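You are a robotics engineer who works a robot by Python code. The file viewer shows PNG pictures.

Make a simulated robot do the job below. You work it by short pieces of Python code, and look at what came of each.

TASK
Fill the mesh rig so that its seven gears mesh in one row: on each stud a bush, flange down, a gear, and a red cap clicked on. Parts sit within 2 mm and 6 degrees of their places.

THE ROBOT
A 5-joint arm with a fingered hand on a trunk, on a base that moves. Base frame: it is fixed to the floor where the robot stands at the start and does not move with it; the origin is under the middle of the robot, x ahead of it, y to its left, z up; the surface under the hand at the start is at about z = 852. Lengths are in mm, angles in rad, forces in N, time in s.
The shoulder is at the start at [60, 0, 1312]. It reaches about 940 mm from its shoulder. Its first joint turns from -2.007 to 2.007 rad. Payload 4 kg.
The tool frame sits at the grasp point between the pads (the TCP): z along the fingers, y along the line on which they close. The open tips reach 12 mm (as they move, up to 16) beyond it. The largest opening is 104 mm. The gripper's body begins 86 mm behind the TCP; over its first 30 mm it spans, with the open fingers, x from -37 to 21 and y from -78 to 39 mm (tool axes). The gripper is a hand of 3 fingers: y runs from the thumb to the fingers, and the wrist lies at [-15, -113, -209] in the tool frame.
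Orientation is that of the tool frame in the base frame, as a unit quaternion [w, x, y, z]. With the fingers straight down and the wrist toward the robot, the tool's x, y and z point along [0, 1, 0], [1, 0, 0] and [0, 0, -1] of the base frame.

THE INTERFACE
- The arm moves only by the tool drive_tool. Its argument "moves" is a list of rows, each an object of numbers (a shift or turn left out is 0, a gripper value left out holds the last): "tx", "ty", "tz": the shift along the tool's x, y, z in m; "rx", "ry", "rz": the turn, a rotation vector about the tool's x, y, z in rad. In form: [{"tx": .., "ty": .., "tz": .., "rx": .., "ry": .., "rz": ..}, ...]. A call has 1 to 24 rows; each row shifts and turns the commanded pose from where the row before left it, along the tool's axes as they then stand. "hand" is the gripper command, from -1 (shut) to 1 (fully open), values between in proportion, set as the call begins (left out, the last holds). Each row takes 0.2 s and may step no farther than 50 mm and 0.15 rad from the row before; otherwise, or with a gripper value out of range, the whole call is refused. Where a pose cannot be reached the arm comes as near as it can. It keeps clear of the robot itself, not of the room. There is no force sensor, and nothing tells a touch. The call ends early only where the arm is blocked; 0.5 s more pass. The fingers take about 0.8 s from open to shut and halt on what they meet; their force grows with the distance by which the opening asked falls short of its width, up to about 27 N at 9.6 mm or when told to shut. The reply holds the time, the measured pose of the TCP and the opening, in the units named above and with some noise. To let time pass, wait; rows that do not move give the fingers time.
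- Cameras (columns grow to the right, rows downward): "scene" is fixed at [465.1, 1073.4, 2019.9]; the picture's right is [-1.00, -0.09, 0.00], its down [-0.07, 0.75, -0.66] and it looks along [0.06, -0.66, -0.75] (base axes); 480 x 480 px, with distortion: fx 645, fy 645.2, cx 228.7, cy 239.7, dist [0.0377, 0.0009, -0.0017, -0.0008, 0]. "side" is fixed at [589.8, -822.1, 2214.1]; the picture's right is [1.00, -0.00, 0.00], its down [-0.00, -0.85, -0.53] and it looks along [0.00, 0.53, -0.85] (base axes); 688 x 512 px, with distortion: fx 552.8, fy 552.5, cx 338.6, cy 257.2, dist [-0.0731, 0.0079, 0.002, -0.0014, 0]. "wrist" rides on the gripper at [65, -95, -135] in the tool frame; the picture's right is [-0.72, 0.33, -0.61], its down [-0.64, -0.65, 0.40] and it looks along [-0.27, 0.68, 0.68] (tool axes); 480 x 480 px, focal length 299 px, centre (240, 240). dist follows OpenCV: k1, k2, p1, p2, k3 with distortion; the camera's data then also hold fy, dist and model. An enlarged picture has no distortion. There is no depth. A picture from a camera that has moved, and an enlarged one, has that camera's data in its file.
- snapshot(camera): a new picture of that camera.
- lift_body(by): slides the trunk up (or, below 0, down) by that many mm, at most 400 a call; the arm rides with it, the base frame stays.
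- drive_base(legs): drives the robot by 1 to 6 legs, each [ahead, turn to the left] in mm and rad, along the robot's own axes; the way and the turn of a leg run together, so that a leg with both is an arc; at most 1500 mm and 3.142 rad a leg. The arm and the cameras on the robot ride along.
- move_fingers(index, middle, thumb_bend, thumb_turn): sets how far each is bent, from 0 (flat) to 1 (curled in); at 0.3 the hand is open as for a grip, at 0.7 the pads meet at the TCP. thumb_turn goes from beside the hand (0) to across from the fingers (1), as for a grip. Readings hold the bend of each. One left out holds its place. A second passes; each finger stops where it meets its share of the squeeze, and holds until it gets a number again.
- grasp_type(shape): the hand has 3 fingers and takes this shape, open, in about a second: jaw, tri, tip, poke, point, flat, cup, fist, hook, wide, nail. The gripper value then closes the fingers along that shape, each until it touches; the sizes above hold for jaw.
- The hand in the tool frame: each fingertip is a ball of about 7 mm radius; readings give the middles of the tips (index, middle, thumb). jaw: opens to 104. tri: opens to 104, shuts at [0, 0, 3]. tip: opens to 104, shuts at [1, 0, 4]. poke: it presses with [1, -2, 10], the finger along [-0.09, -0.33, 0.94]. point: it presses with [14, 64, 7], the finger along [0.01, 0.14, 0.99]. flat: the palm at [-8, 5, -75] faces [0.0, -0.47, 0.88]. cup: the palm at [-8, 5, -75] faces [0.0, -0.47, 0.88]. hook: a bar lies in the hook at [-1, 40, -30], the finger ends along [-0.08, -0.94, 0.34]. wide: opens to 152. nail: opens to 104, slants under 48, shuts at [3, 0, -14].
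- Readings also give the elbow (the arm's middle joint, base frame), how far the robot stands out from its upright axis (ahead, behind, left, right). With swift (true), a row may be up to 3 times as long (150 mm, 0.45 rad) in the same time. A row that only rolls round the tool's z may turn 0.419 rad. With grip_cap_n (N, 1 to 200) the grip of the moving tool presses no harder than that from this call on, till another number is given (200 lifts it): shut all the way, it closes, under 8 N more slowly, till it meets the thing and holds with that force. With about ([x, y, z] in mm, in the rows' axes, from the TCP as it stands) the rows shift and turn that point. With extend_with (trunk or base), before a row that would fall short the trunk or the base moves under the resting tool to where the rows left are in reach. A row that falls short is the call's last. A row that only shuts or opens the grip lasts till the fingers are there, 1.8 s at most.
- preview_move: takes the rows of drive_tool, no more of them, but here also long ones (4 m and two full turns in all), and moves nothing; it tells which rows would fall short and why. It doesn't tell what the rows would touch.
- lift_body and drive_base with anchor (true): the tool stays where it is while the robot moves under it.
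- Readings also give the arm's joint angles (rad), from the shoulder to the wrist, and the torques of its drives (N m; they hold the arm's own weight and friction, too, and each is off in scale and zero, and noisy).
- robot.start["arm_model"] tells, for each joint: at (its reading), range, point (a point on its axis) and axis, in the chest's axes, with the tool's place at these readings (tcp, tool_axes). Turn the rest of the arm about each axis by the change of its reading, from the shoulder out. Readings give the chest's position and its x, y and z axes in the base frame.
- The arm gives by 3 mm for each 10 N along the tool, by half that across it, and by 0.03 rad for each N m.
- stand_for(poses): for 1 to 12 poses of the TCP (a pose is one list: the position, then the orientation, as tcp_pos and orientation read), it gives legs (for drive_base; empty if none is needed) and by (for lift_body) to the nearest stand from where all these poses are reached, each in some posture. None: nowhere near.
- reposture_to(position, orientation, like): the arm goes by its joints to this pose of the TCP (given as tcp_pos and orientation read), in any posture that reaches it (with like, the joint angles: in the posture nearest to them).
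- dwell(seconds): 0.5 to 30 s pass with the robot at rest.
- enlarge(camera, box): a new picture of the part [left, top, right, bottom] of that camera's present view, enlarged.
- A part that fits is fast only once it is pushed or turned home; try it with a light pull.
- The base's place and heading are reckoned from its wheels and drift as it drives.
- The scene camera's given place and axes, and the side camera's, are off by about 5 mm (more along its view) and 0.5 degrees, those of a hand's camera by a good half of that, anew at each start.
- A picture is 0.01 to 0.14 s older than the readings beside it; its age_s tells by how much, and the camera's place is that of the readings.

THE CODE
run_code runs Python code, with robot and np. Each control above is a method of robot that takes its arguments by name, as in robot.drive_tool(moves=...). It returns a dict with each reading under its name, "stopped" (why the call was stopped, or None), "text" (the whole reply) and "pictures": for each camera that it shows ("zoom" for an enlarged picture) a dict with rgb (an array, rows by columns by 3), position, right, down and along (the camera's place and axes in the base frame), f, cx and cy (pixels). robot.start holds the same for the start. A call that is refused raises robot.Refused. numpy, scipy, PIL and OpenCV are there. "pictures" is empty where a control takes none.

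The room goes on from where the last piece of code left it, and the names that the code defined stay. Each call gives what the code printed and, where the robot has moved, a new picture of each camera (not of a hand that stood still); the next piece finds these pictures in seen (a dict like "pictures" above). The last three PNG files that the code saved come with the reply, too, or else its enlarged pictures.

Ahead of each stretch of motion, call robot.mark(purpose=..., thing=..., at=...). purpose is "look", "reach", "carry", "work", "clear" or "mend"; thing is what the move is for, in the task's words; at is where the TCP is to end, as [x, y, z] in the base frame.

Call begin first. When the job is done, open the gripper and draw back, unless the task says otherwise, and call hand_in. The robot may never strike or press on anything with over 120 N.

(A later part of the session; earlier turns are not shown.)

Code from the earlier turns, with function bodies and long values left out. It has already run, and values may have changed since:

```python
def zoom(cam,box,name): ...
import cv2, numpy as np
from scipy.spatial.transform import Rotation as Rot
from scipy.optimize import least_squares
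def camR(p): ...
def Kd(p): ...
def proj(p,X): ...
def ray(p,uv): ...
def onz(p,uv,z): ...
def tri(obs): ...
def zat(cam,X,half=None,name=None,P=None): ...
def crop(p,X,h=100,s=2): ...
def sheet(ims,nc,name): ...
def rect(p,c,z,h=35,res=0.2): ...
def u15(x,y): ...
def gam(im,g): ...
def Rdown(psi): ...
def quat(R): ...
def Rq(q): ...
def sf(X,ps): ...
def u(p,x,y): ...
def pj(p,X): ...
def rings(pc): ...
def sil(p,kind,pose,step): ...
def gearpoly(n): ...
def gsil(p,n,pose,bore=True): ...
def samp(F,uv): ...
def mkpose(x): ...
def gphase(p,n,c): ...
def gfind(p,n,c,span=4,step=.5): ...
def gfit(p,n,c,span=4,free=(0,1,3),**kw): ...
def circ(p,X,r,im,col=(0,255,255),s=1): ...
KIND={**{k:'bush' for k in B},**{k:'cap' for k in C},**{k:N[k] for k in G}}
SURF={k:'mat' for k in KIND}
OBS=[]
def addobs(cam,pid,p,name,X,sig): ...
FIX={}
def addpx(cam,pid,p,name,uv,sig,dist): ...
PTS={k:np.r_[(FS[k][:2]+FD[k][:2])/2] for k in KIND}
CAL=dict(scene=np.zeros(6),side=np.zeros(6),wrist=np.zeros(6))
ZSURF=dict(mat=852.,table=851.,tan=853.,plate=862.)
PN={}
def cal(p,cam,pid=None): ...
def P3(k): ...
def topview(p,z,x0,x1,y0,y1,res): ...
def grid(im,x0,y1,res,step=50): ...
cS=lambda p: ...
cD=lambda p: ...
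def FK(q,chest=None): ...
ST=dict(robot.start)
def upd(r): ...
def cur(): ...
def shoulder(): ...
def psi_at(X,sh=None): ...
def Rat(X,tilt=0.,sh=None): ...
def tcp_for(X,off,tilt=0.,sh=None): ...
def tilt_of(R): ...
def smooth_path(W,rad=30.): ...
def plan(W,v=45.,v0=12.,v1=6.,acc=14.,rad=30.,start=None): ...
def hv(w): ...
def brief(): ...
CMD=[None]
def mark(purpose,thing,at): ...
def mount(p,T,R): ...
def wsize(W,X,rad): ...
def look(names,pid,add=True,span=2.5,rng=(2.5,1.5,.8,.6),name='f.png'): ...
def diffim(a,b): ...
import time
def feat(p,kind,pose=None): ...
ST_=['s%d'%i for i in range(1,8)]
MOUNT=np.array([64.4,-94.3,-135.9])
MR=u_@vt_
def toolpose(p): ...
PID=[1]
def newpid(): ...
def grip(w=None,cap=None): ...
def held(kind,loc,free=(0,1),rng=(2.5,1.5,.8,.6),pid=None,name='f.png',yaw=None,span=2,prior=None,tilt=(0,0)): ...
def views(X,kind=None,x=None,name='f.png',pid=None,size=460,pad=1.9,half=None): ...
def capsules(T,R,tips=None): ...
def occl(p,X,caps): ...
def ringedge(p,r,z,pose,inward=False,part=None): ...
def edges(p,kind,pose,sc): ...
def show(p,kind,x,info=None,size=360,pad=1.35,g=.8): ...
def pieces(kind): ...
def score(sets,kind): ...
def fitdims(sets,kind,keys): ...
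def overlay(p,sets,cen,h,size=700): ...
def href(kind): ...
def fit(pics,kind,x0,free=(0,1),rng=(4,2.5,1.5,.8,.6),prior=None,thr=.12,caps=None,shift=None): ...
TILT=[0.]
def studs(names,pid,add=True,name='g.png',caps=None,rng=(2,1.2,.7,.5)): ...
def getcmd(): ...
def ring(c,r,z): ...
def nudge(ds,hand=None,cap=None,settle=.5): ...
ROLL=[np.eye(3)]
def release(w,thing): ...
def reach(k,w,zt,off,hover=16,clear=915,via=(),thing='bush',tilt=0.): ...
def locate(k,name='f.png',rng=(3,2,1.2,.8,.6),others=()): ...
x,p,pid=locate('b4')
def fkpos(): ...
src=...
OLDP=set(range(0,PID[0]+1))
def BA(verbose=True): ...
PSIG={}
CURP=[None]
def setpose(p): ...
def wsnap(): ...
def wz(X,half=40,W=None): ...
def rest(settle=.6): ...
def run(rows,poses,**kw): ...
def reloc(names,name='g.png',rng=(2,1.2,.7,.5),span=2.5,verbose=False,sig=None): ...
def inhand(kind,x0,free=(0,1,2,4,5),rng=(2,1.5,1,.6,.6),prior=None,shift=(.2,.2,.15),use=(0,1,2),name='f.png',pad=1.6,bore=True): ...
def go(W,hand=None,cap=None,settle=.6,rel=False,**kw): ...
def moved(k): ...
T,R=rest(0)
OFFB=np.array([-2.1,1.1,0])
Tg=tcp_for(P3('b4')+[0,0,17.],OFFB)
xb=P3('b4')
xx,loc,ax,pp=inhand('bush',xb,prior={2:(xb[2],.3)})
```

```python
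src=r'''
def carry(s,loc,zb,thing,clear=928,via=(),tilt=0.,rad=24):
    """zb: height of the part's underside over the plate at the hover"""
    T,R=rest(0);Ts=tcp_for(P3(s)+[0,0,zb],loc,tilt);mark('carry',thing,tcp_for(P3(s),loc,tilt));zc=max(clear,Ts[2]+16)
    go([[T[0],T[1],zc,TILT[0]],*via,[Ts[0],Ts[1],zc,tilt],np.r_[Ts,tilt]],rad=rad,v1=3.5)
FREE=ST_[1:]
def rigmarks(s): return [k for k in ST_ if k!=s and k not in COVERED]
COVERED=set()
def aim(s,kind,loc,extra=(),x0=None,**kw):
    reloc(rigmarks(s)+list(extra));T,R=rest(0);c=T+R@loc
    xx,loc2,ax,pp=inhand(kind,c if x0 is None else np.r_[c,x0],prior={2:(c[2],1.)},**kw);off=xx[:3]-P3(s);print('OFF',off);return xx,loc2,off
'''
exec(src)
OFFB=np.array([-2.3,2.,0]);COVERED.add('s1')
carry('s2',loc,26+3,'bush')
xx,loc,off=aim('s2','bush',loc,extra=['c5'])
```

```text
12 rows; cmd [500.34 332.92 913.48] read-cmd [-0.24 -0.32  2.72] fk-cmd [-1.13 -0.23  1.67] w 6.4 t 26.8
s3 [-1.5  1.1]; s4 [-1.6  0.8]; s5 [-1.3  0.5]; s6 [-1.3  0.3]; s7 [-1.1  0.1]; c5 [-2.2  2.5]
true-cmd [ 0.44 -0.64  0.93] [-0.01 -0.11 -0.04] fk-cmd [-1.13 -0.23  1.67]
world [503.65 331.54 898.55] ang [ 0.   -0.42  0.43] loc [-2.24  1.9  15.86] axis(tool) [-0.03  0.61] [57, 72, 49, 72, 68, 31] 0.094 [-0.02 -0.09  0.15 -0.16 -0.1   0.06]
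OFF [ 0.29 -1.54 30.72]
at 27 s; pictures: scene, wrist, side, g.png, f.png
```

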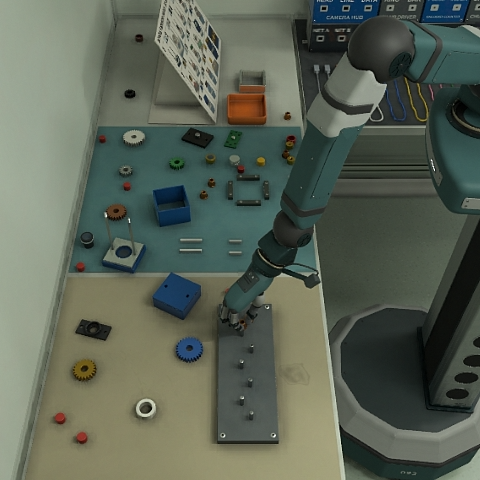

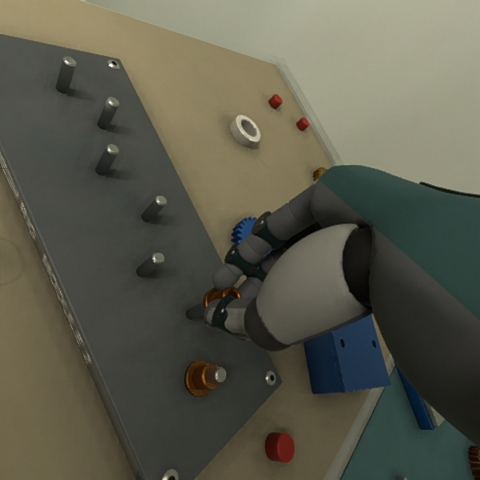

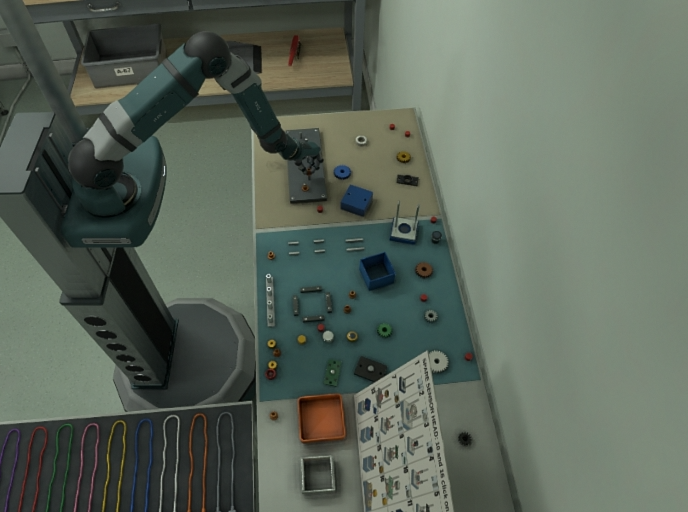

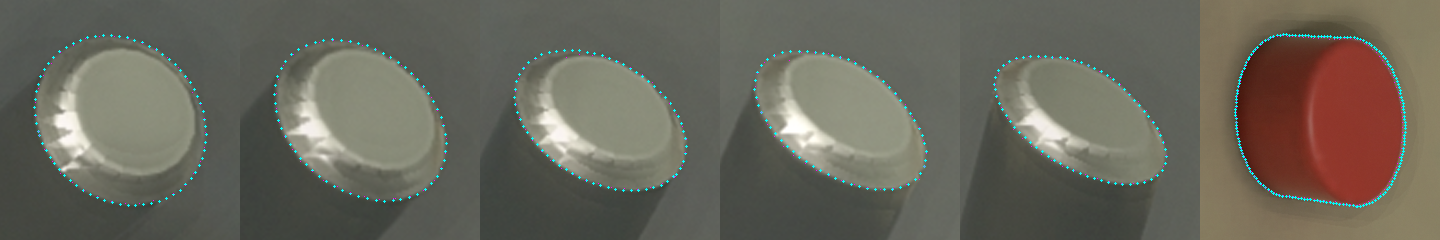

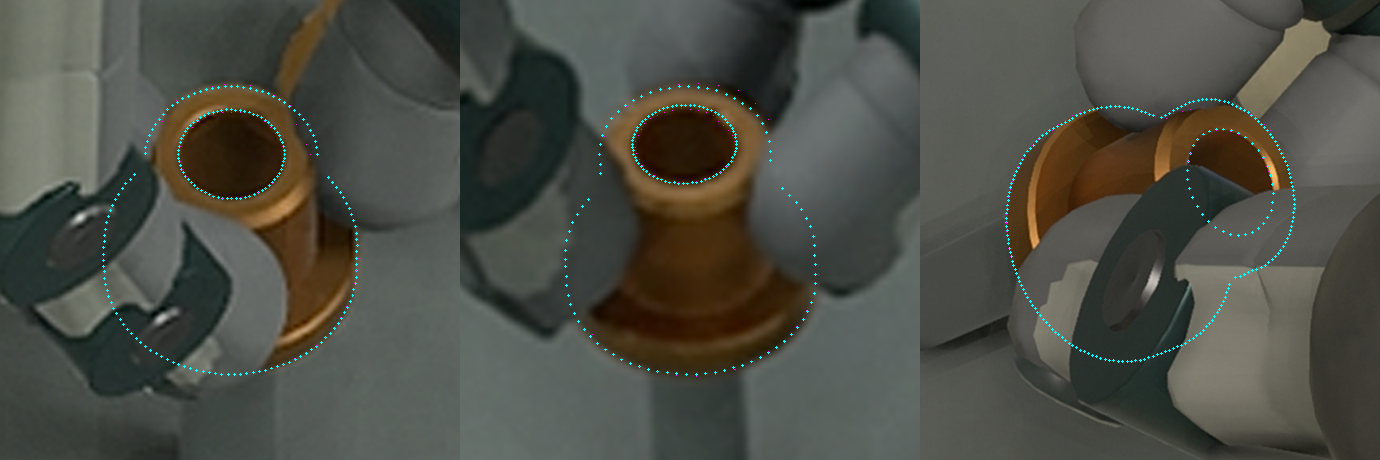

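```python
src=r'''
def steps(dz,v=4.,v1=2.):
    n=max(1,int(np.ceil(abs(dz)/v+.4)));w=np.ones(n);w[-1]=v1/v if n>1 else 1;w[0]=.7 if n>2 else w[0];return list(dz*w/w.sum())
def enter(off,ztop,depth=5.):
    """off: the part's underside from the stud's foot; ztop: height at which it meets the pin"""
    gap=off[2]-ztop;l=-np.array(off[:2]);g=max(gap-1.,0)
    ds=[(*(l*.55),-g*.45),(*(l*.45),-g*.4),(0,0,-g*.15-.8)];rem=gap+depth-g-.8
    ds+=[(0,0,z) for z in steps(-rem,2.2,2.2)];nudge(ds,settle=.3)
def down(dz,l=(0,0),v=4.5):
    zs=steps(dz,v,2);n=min(2,len(zs));nudge([(*(np.array(l)/n*(i<n)),z) for i,z in enumerate(zs)],settle=.3)
def nudge(ds,hand=None,cap=None,settle=.5):
    if CMD[0] is None: getcmd()
    T,R=CMD[0];rows=[];poses=[]
    for d in ds:
        T2=T+np.array(d[:3],float)
        if len(d)>3: TILT[0]+=d[3]
        R2=Rat(T2,TILT[0])@ROLL[0];rows.append(dict(zip(('tx','ty','tz','rx','ry','rz'),map(float,np.r_[R.T@(T2-T)/1000,Rot.from_matrix(R.T@R2).as_rotvec()]))));T,R=T2,R2;poses.append((T,R))
    a={}
    if hand is not None: a['hand']=hv(hand)
    if cap is not None: a['grip_cap_n']=cap
    r=run(rows,poses,**a);time.sleep(settle);print(len(rows),'rows; cmd',T,'fk-cmd',fkpos()-T,'w',ST['width'],'torq',[ST['joint torques'][i] for i in(0,1,3,5)],'t',ST['time_s']);return r
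def seat_bush(s,loc,off):
    enter(off,26.)
    xx,loc2,off=aim(s,'bush',loc)
    if off[2]<23.2 and np.hypot(*off[:2])<.9 and np.hypot(*xx[4:])<np.radians(6):
        T,R=rest(0);e=(T+R@loc-P3(s))[:2];down(-(off[2]-1.5),-.6*e);return True
    print('NOT ENTERED');return False
'''
exec(src)
ok=seat_bush('s2',loc,off)
if ok: T,R=rest(0);xx,l2,ax,pp=inhand('bush',T+R@loc,free=(0,1,2),bore=False,pad=2.5,name='t.png');print(xx[:3]-P3('s2'))
```

```text
6 rows; cmd [500.06 334.47 903.75] fk-cmd [-1.25 -0.23 -0.41] w 6.1 torq [-1.27, -19.0, -1.86, -0.77] t 28.5
s3 [0.4 0.7]; s4 [0.6 1. ]; s5 [0.4 1.2]; s6 [0.5 1.5]; s7 [0.3 1.6]
true-cmd [-0.03 -0.4  -0.48] [ 0.06 -0.02  0.03] fk-cmd [-1.25 -0.23 -0.41]
world [503.   333.45 886.8 ] ang [ 0.   -0.18  0.41] loc [-2.23  2.07 16.47] axis(tool) [-0.11  0.37] [57, 70, 48, 72, 65, 31] 0.076 [-0.   -0.03  0.12 -0.06 -0.07  0.04]
OFF [-0.3   0.21 18.88]
5 rows; cmd [500.31 334.4  886.37] fk-cmd [-0.26 -0.5  -0.55] w 6.6 torq [-0.27, -19.58, -2.23, -0.92] t 30.0
world [503.38 333.44 868.88] ang [0. 0. 0.] loc [-2.57  1.94 17.5 ] axis(tool) [0. 0.] [27, 40, 58] 0.084 [ 0.14 -0.03 -0.05  0.26  0.07 -0.16]
[0.08 0.21 0.95]
at 30 s; pictures: scene, wrist, side, g.png, f.png, t.png
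```

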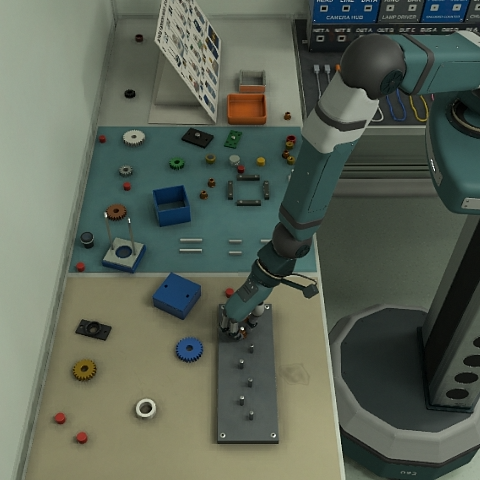

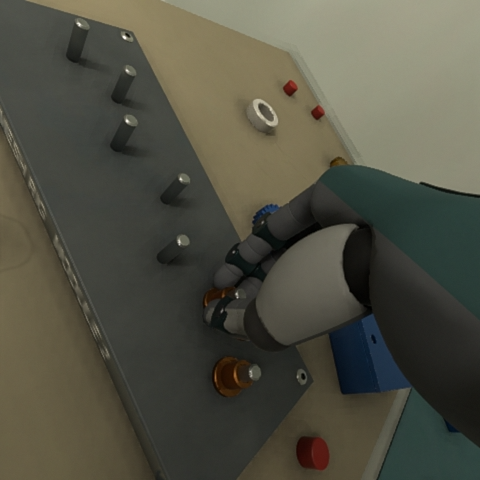

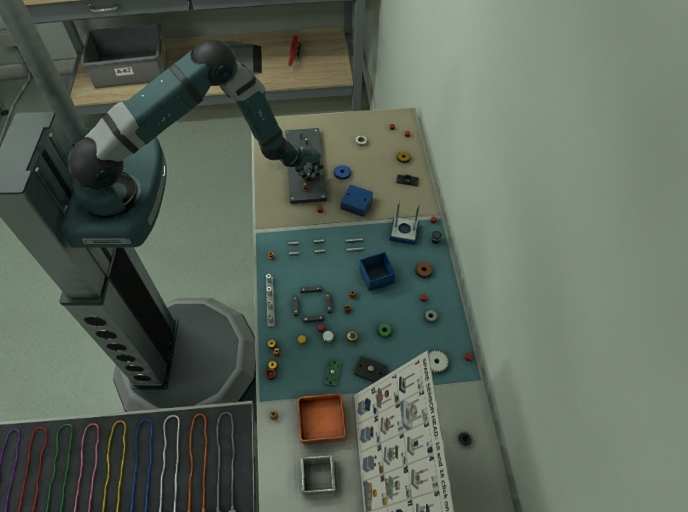

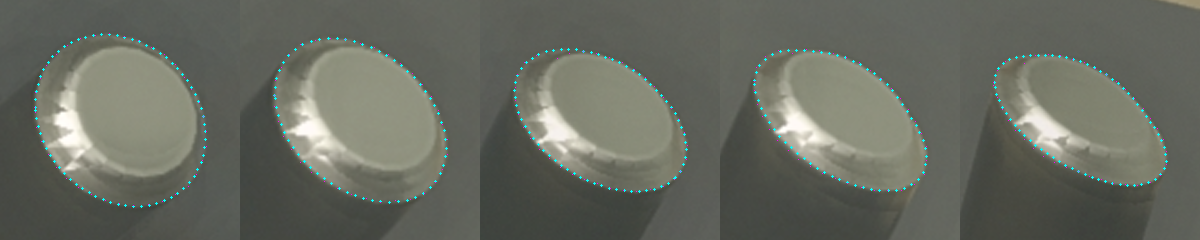

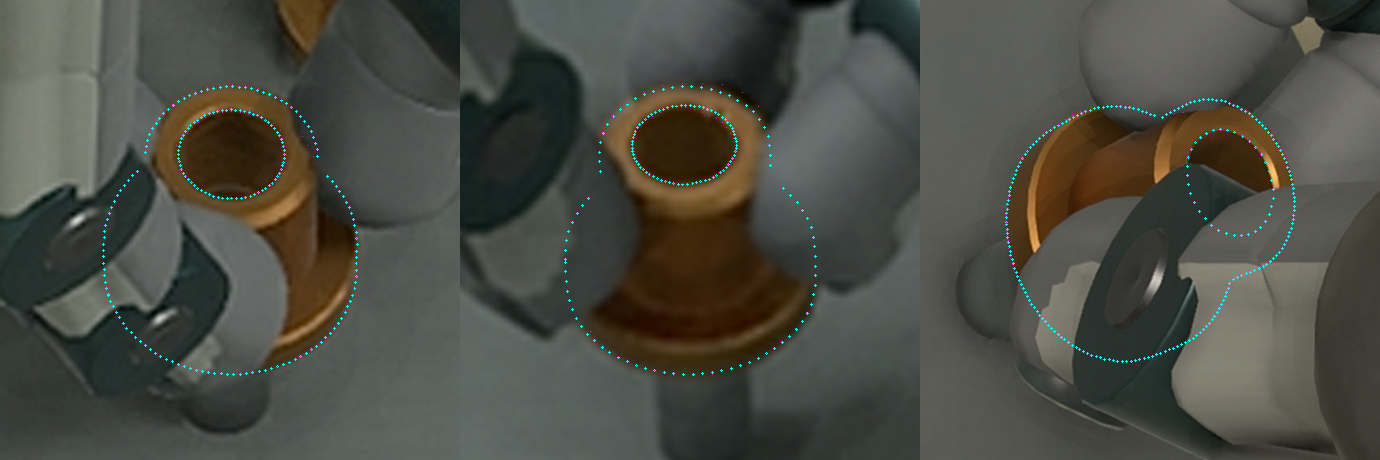

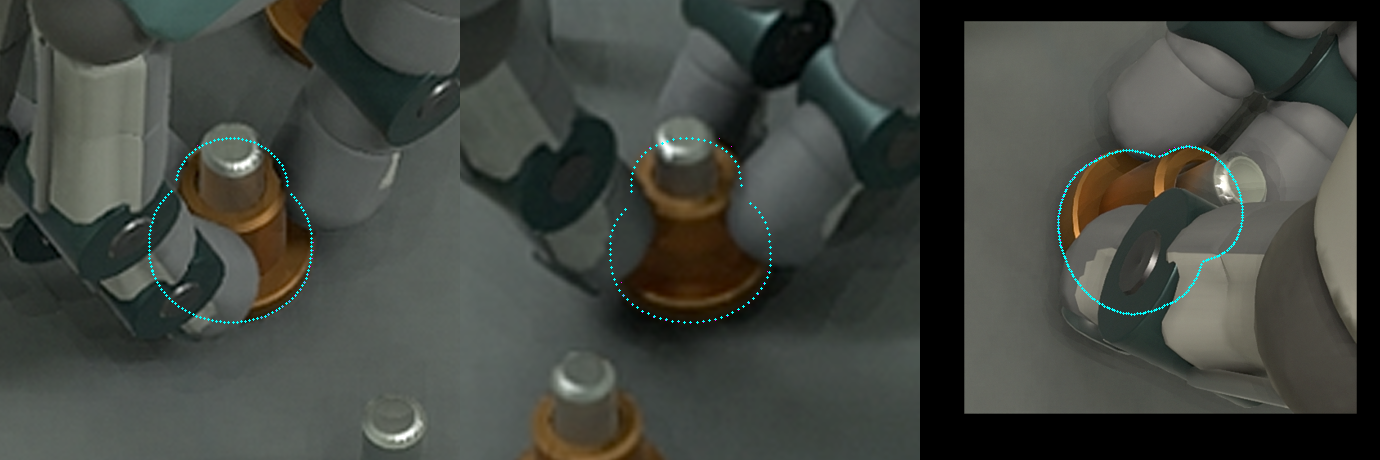

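```python
src=r'''
def take(k,kind,zt,off,w,others=(),cap=None):
    o=reloc([k]+list(others))
    if k not in o: print('part not found');return None
    Tg=tcp_for(P3(k)+[0,0,zt],off,TILT[0]);T,R=rest(0);b=(CMD[0][0]-T)*[.6,.6,.3]
    if np.hypot(*(Tg-T)[:2])>4: print('too far off');return None
    go([Tg+b],v=9,v0=6,v1=3,settle=.2);xb=P3(k);moved(k)
    grip(w,cap);time.sleep(.3)
    if others: reloc(others,name=None)
    return xb
def tipsat(w): return np.array([[6.2,w/2+7,4],[-11.1,w/2+7,4],[0,-w/2-7.5,2.5]])
def clear_of(T,R,w,obst):
    out=[]
    for c,r,zt in obst:
        m=99
        for a,b,rr in capsules(T,R,tipsat(w)):
            Pp=a+np.outer(np.linspace(0,1,12),b-a);dr=np.maximum(np.hypot(*(Pp[:,:2]-c[:2]).T)-r,0);dz=np.maximum(Pp[:,2]-zt,0);m=min(m,(np.hypot(dr,dz)-rr).min())
        out.append(round(float(m),1))
    return out
def seat_bush(s,loc,off,zend=1.5):
    enter(off,26.)
    xx,loc2,off=aim(s,'bush',loc)
    if off[2]<23.2 and np.hypot(*off[:2])<.9 and np.hypot(*xx[4:])<np.radians(6):
        T,R=rest(0);e=(T+R@loc-P3(s))[:2];down(-(off[2]-zend),-.6*e);return True
    print('NOT ENTERED');return False
'''
exec(src)
for s in ST_[2:]:
    for zb in (1.5,6,10):
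        T=tcp_for(P3(s)+[0,0,zb],[-2.3,2,16.5]);print(s,zb,clear_of(T,Rat(T),18,[(P3(k),4,P3(k)[2]+26) for k in ST_ if k!=s]))
release(20,'bush');COVERED.add('s2')
reach('b5',20,17,OFFB)
xb=take('b5','bush',17,OFFB,4.)
if xb is not None: xx,loc,ax,pp=inhand('bush',xb,prior={2:(xb[2],.3)})
```

```text
s3 1.5 [55.5, 28.4, 2.9, 43.7, 77.9, 99.0]
s3 6 [56.1, 28.4, 5.0, 44.5, 79.4, 99.0]
s3 10 [56.9, 28.4, 7.7, 45.3, 80.8, 99.0]
s4 1.5 [83.8, 51.3, 9.2, 22.4, 46.0, 80.2]
s4 6 [85.5, 51.9, 11.0, 22.4, 46.7, 80.7]
s4 10 [87.1, 52.7, 13.2, 22.4, 47.5, 81.3]
s5 1.5 [99.0, 91.9, 49.9, 31.2, 2.9, 34.8]
s5 6 [99.0, 93.5, 50.6, 31.2, 5.0, 35.6]
s5 10 [99.0, 94.3, 51.4, 31.2, 7.7, 36.5]
s6 1.5 [99.0, 99.0, 82.4, 52.2, 9.3, 14.7]
s6 6 [99.0, 99.0, 84.1, 52.8, 11.2, 14.7]
s6 10 [99.0, 99.0, 85.7, 53.7, 13.3, 14.7]
s7 1.5 [99.0, 99.0, 99.0, 84.1, 41.4, 22.0]
s7 6 [99.0, 99.0, 99.0, 85.7, 42.2, 22.0]
s7 10 [99.0, 99.0, 99.0, 86.2, 43.1, 22.0]
grip w 19.8 [0.62, 0.62, 0.63, 1.0] [[6.2, 17.0, 4.2], [-11.0, 16.8, 4.1], [0.2, -17.9, 3.3]] t 31.0 None
11 rows; cmd [396.35  53.09 885.11] read-cmd [-0.45  0.61 -0.21] fk-cmd [-0.14  0.24 -0.19] w 19.8 t 33.7
b5 [0.1 0. ]
true-cmd [-0.06 -0.02 -0.03] [ 0.01 -0.    0.  ] fk-cmd [-0.14  0.24 -0.19]
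3 rows; cmd [396.39  53.11 869.13] read-cmd [-0.49 -0.11  0.17] fk-cmd [-1.22  0.13 -0.19] w 19.8 t 34.6
grip w 9.9 [0.69, 0.67, 0.67, 1.0] [[6.3, 10.6, 3.5], [-11.0, 12.4, 4.1], [1.2, -9.2, 2.3]] t 35.8 None
world [398.75  50.75 852.52] ang [0.   1.   0.89] loc [-2.61  2.08 16.61] axis(tool) [-1.09  0.77] [57, 64, 48, 72, 52, 19] 0.148 [ 0.11 -0.13 -0.08  0.02  0.02 -0.13]
at 36 s; pictures: scene, wrist, side, g.png, f.png
```

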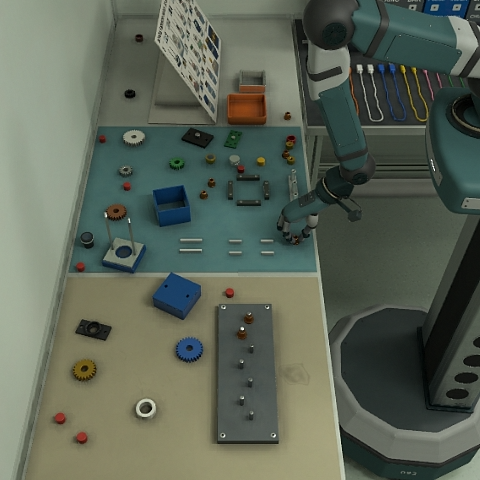

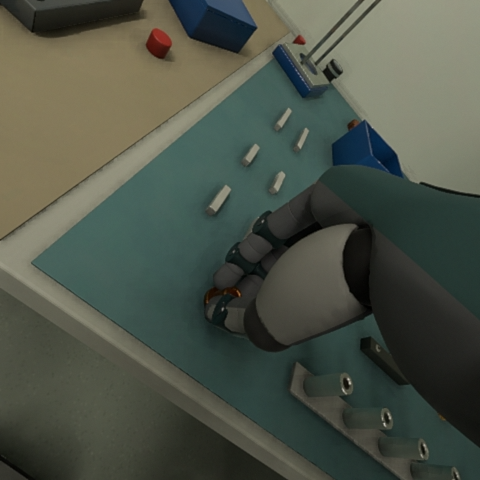

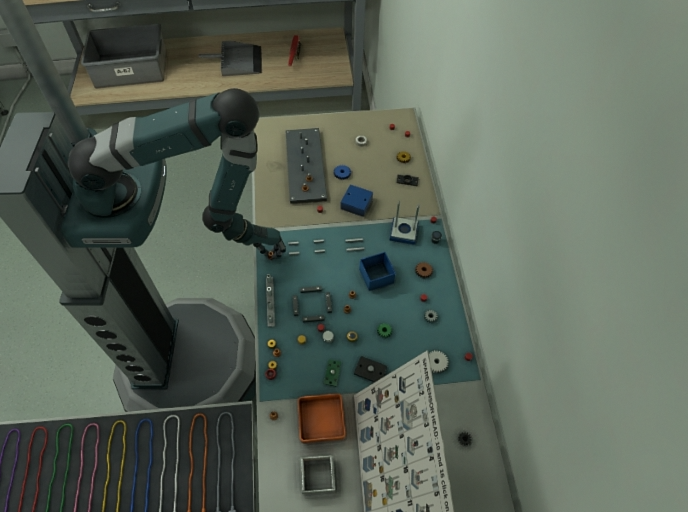

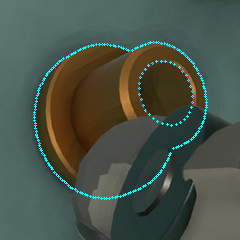

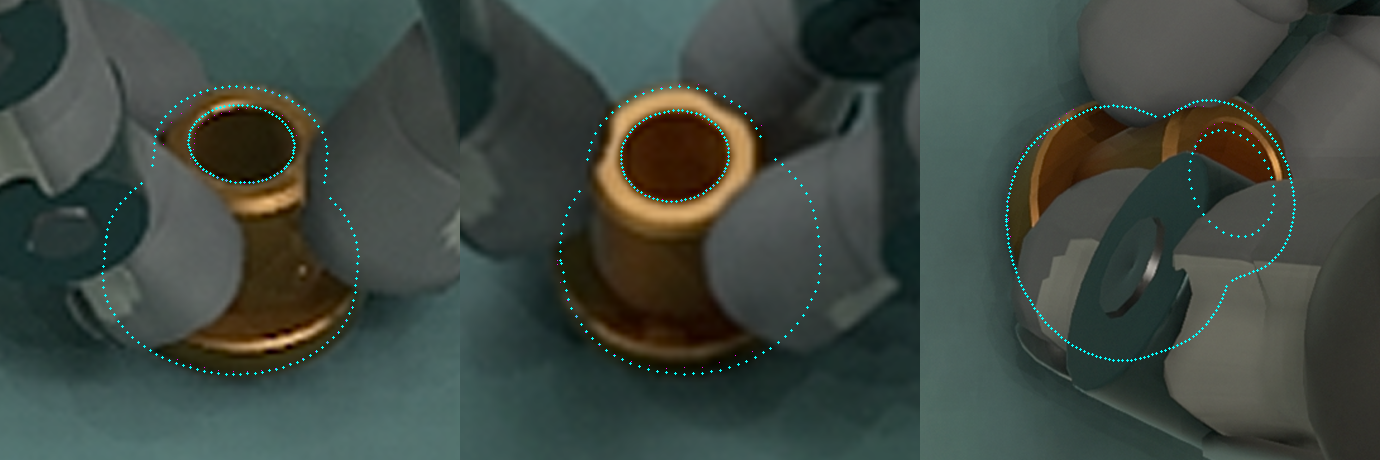

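```python
carry('s4',loc,26+3,'bush');time.sleep(.5)
xx,loc,off=aim('s4','bush',loc)
```

```text
13 rows; cmd [494.47 409.67 913.54] read-cmd [ 0.43 -0.37 -0.34] fk-cmd [-0.28 -0.02 -1.12] w 8.2 t 38.8
s3 [-0.1 -0.5]; s5 [-0.2  0.2]; s6 [-0.1  0.7]; s7 [-0.4  0.9]
true-cmd [ 0.68  0.15 -1.06] [ 0.03 -0.02  0.05] fk-cmd [-0.28 -0.02 -1.12]
world [498.57 408.92 896.01] ang [ 0.   -1.18  2.59] loc [-2.94  1.97 16.46] axis(tool) [-0.87  2.69] [37, 70, 47, 65, 47, 19] 0.075 [-0.03 -0.03  0.03 -0.04 -0.04  0.01]
OFF [ 1.    0.01 27.97]
at 39 s; pictures: scene, wrist, side, g.png, f.png
```

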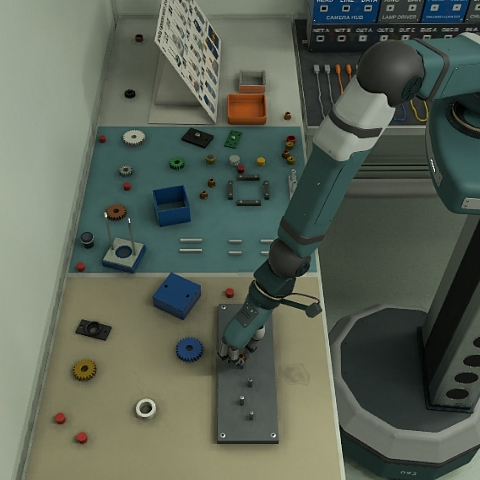

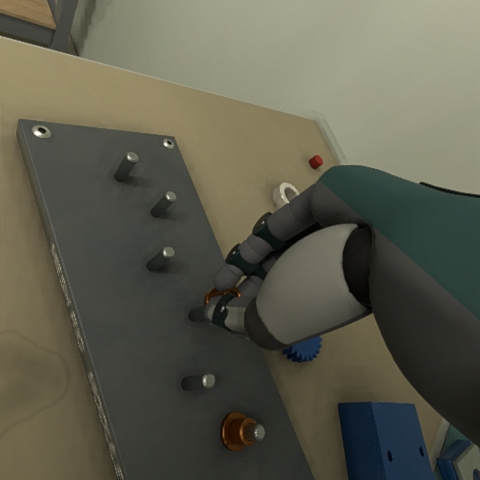

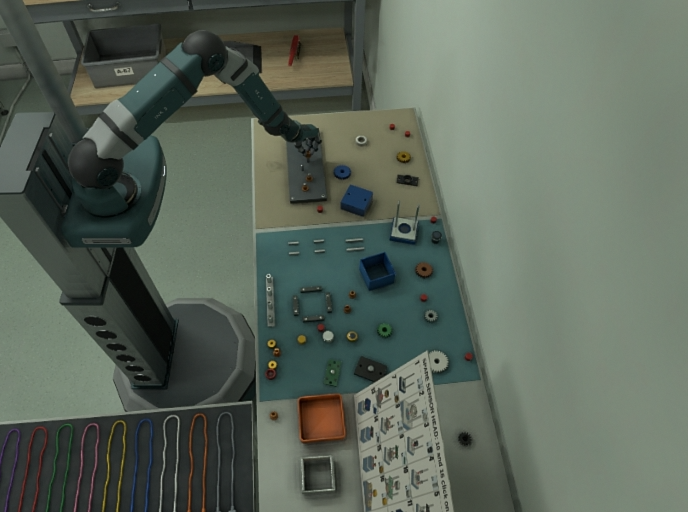

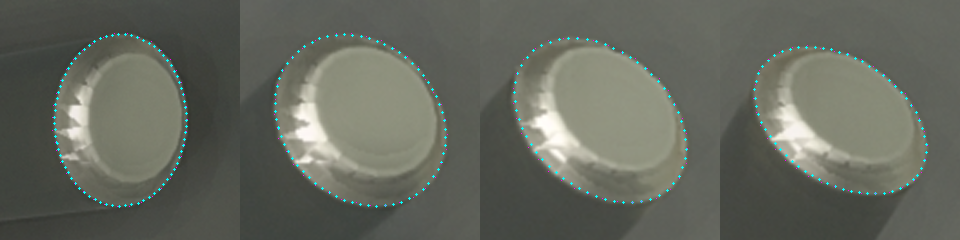

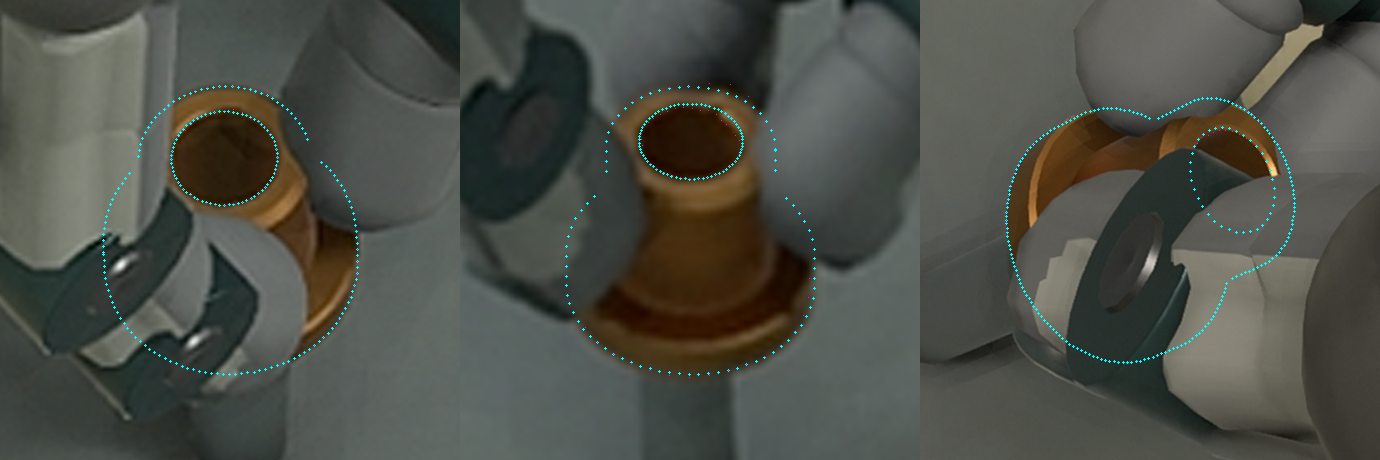

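```python
ok=seat_bush('s4',loc,off)
if ok:
    release(20,'bush');COVERED.add('s4')
    reach('b3',20,17,OFFB,clear=922)
    xb=take('b3','bush',17,OFFB,4.,others=['b6','green'])
    if xb is not None: xx,loc,ax,pp=inhand('bush',xb,prior={2:(xb[2],.3)})
```

```text
6 rows; cmd [493.47 409.66 906.57] fk-cmd [-0.58 -0.38 -0.93] w 8.2 torq [-0.98, -19.37, -3.39, -0.5] t 40.5
s3 [ 1.1 -0.2]; s5 [1.  0.4]; s6 [1.1 0.8]; s7 [0.8 1. ]
true-cmd [-0.19 -0.02 -0.99] [0.06 0.05 0.06] fk-cmd [-0.58 -0.38 -0.93]
world [497.18 408.94 889.03] ang [ 0.   -0.76  1.13] loc [-3.14  2.46 16.54] axis(tool) [-0.14  1.29] [34, 67, 46, 53, 57, 24] 0.086 [-0.   -0.   -0.01  0.04  0.   -0.02]
OFF [-0.48  0.   20.9 ]
5 rows; cmd [494.05 409.76 887.16] fk-cmd [2.11 0.84 0.73] w 8.3 torq [1.48, -20.57, -4.72, -1.13] t 41.9
grip w 20.6 [0.63, 0.63, 0.63, 1.0] [[6.2, 15.5, 4.4], [-10.4, 17.4, 3.3], [0.6, -16.7, 2.8]] t 43.2 None
17 rows; cmd [ 617.76 -122.38  885.19] read-cmd [-0.16  0.68 -0.59] fk-cmd [ 0.4  -0.26 -0.74] w 21.1 t 47.0
b3 [0.4 0.2]; b6 [0.4 0.4]; green [-1.5 -1.5] BAD
true-cmd [-0.21 -0.24 -0.15] [ 0.02 -0.01  0.02] fk-cmd [ 0.4  -0.26 -0.74]
3 rows; cmd [ 617.99 -122.24  869.23] read-cmd [ 0.21  0.14 -0.63] fk-cmd [ 0.95  0.64 -0.44] w 21.1 t 48.0
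grip w 11.8 [0.69, 0.67, 0.66, 1.0] [[5.7, 10.7, 2.6], [-11.4, 11.9, 2.6], [0.4, -10.1, 2.3]] t 49.3 None
b6 [-0.4 -0.1]; green [ 2.  -2.5] BAD
true-cmd [0.25 0.11 0.11] [-0.02  0.01 -0.01] fk-cmd [ 0.31  0.8  -0.7 ]
world [ 620.26 -125.74  852.63] ang [0.   1.87 1.96] loc [-3.02  2.81 16.71] axis(tool) [-1.33  2.37] [55, 65, 41, 65, 55, 30] 0.094 [-0.03 -0.08 -0.07 -0.14  0.06 -0.01]
at 49 s; pictures: scene, wrist, side, g.png, f.png
```

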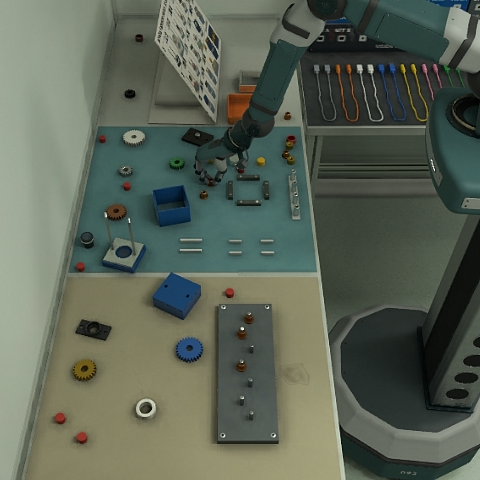

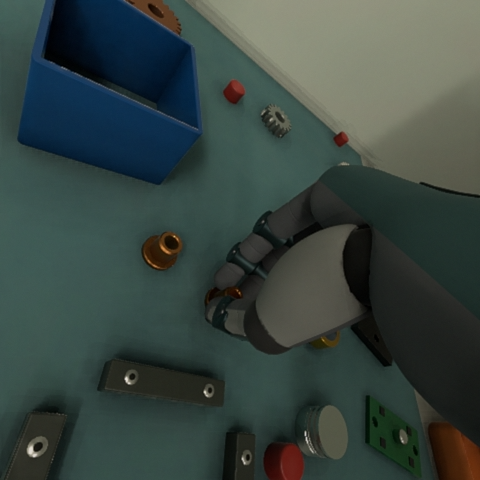

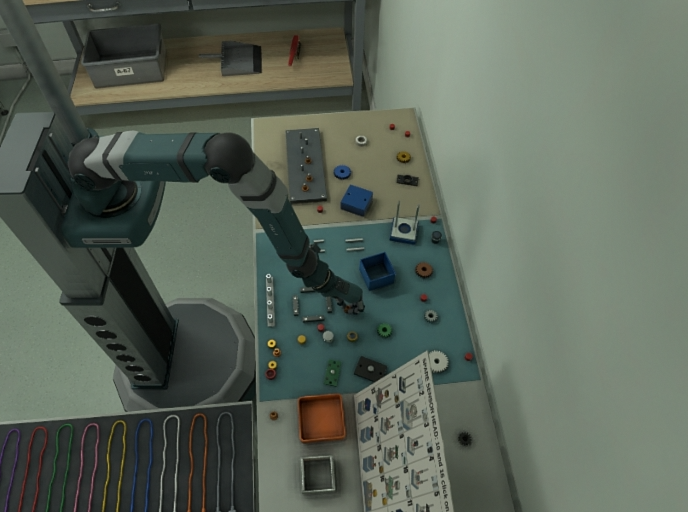

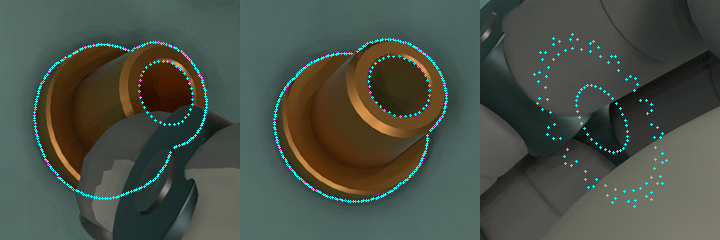

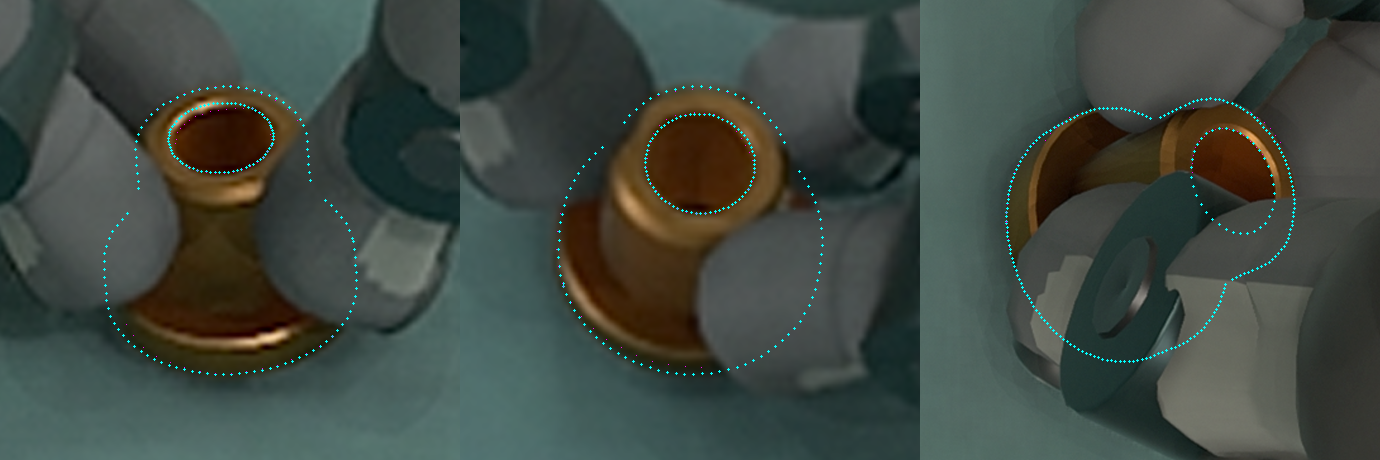

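```python
OFFB=np.array([-2.6,2.5,0])
def place_bush(s,loc,ax,zend=1.5,**kw):
    carry(s,loc,26+3.5,'bush',tilt=float(np.clip(.8*ax[1],-.07,.07)),**kw);time.sleep(.5)
    xx,loc,off=aim(s,'bush',loc,name='t.png')
    if np.hypot(*off[:2])>3 or off[2]<26.5 or np.hypot(*xx[4:])>np.radians(5): print('CHECK');return False,loc,off
    return seat_bush(s,loc,off,zend),loc,off
ok,loc,off=place_bush('s6',loc,ax)
```

```text
19 rows; cmd [486.25 487.52 914.22] read-cmd [ 1.35  0.58 -2.52] fk-cmd [ 2.21  0.45 -3.05] w 9.2 t 53.5
s5 [-0.3 -0.8]; s7 [-0.1  0.5]
true-cmd [ 0.99  0.43 -1.49] [ 0.02 -0.03 -0.06] fk-cmd [ 2.21  0.45 -3.05]
world [491.92 487.78 895.82] ang [0.   1.04 0.49] loc [-3.56  2.48 17.01] axis(tool) [-1.1   1.43] [22, 35, 46, 63, 50, 24] 0.066 [ 0.07  0.06  0.09 -0.05 -0.    0.04]
OFF [ 1.49 -0.02 27.58]
6 rows; cmd [484.76 487.55 907.64] fk-cmd [ 1.38  0.08 -0.41] w 9.2 torq [-0.98, -20.96, -4.29, -0.77] t 54.8
s5 [-0.8 -0.2]; s7 [-0.8 -0.3]
true-cmd [0.41 0.15 0.35] [-0.04 -0.03 -0.01] fk-cmd [ 1.38  0.08 -0.41]
world [489.82 487.51 891.6 ] ang [ 0.    1.67 -0.75] loc [-3.55  2.45 16.49] axis(tool) [-0.61  0.2 ] [24, 34, 46, 69, 47, 24] 0.083 [ 0.1   0.04  0.09 -0.04  0.02  0.03]
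OFF [-0.5  -0.21 23.38]
NOT ENTERED
at 55 s; pictures: scene, wrist, side, t.png, g.png, f.png
```

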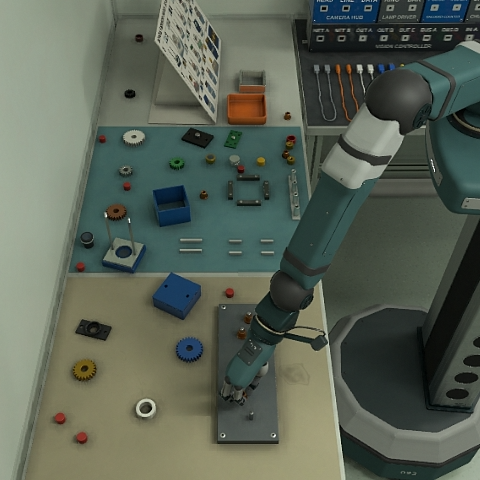

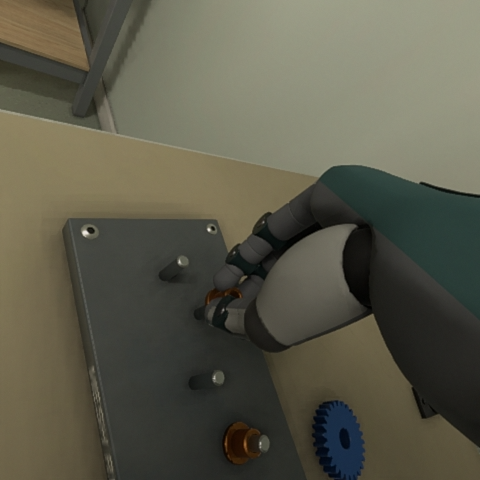

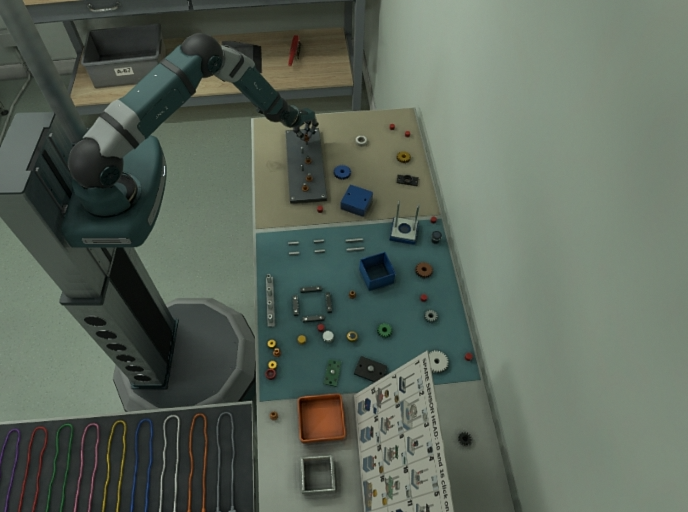

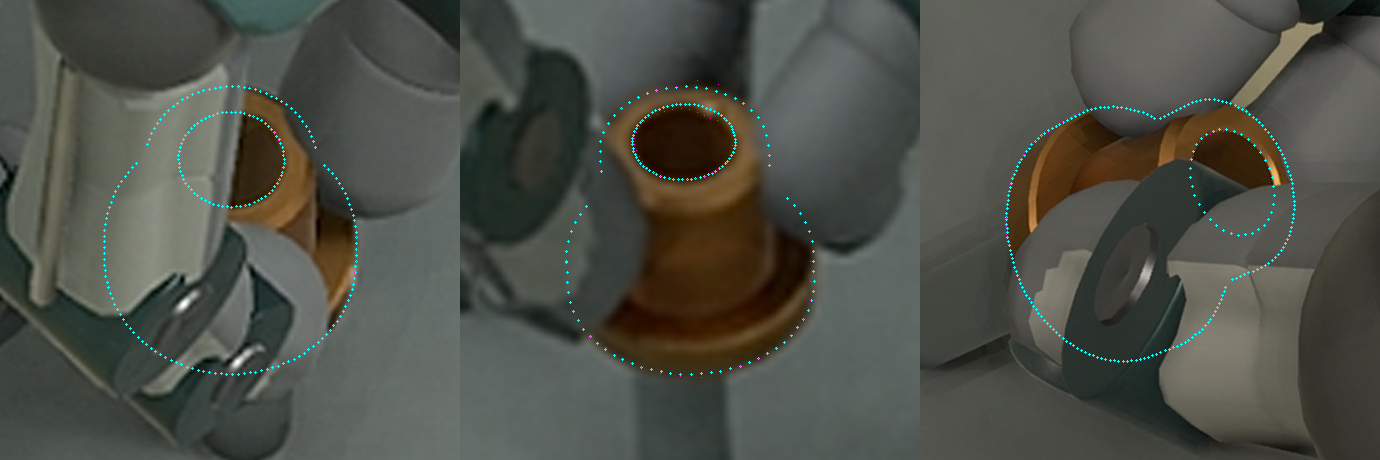

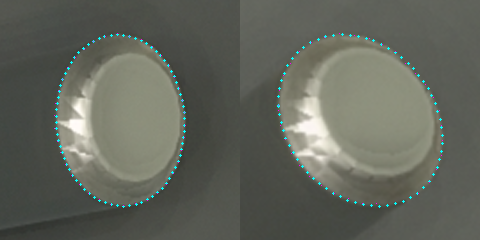

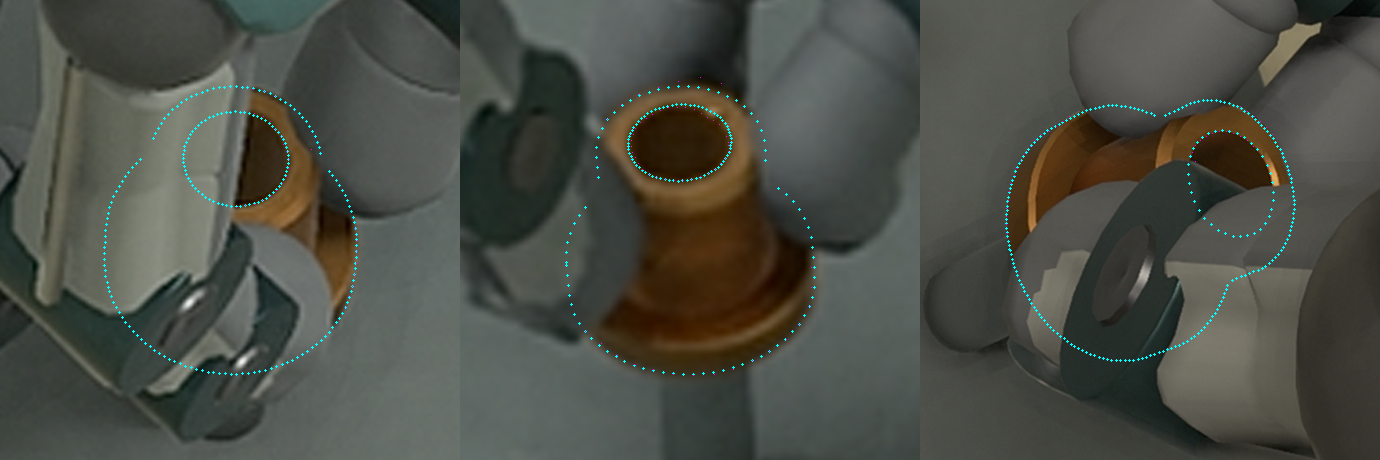

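```python
def seat_bush(s,loc,off,zend=1.5):
    enter(off,26.,5.5)
    xx,loc2,off=aim(s,'bush',loc)
    if off[2]<23.7 and np.hypot(*off[:2])<.9 and np.hypot(*xx[4:])<np.radians(6):
        T,R=rest(0);e=(T+R@loc-P3(s))[:2];down(-(off[2]-zend),-.6*e);return True
    print('NOT ENTERED');return False
down(-21.5,(.3,.1))
T,R=rest(0);xx,l2,ax,pp=inhand('bush',T+R@loc,free=(0,1,2),bore=False,pad=2.5,name='t.png');off=xx[:3]-P3('s6');print(off)
if off[2]<4 and np.hypot(*off[:2])<1:
    release(20,'bush');COVERED.add('s6')
    reach('b1',20,17,OFFB,clear=922)
    xb=take('b1','bush',17,OFFB,4.,others=['b2'])
    if xb is not None: xx,loc,ax,pp=inhand('bush',xb,prior={2:(xb[2],.3)})
```

```text
6 rows; cmd [485.06 487.65 886.14] fk-cmd [ 0.29  1.09 -1.62] w 9.6 torq [-0.83, -21.32, -3.57, -0.73] t 56.3
world [489.92 487.33 869.06] ang [0. 0. 0.] loc [-3.8   2.48 17.17] axis(tool) [0.  1.9] [13, 39, 38] 0.045 [ 0.13  0.01  0.08  0.06  0.03 -0.03]
[-0.4  -0.4   0.85]
grip w 21.0 [0.63, 0.62, 0.62, 1.0] [[5.6, 16.8, 4.4], [-10.5, 17.5, 3.4], [0.1, -18.1, 2.5]] t 57.6 None
25 rows; cmd [ 434.62 -415.59  882.94] read-cmd [ 1.28 -0.31  0.06] fk-cmd [ 2.11  1.38 -0.67] w 18.4 t 63.6
b1 [-2.7  0.1]
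true-cmd [1.54 0.03 0.09] [-0.08  0.09 -0.09] fk-cmd [ 2.11  1.38 -0.67]
3 rows; cmd [ 432.8  -415.32  866.95] read-cmd [ 0.2   0.32 -1.65] fk-cmd [ 0.05  0.32 -0.98] w 18.4 t 64.6
grip w 8.9 [0.69, 0.66, 0.67, 1.0] [[5.7, 9.5, 4.0], [-12.3, 11.8, 3.6], [-0.5, -9.9, 1.4]] t 65.7 None

true-cmd [0. 0. 0.] [0. 0. 0.] fk-cmd [ 0.1   0.32 -0.94]
world [ 430.74 -419.62  850.07] ang [ 0.    2.25 10.59] loc [-4.35  1.94 16.89] axis(tool) [6.58 8.53] [38, 22, 0, 0, 54, 19] 0.192 [ 0.13 -0.05 -0.   -0.   -0.04 -0.06]
at 66 s; pictures: scene, wrist, side, t.png, g.png, f.png
```

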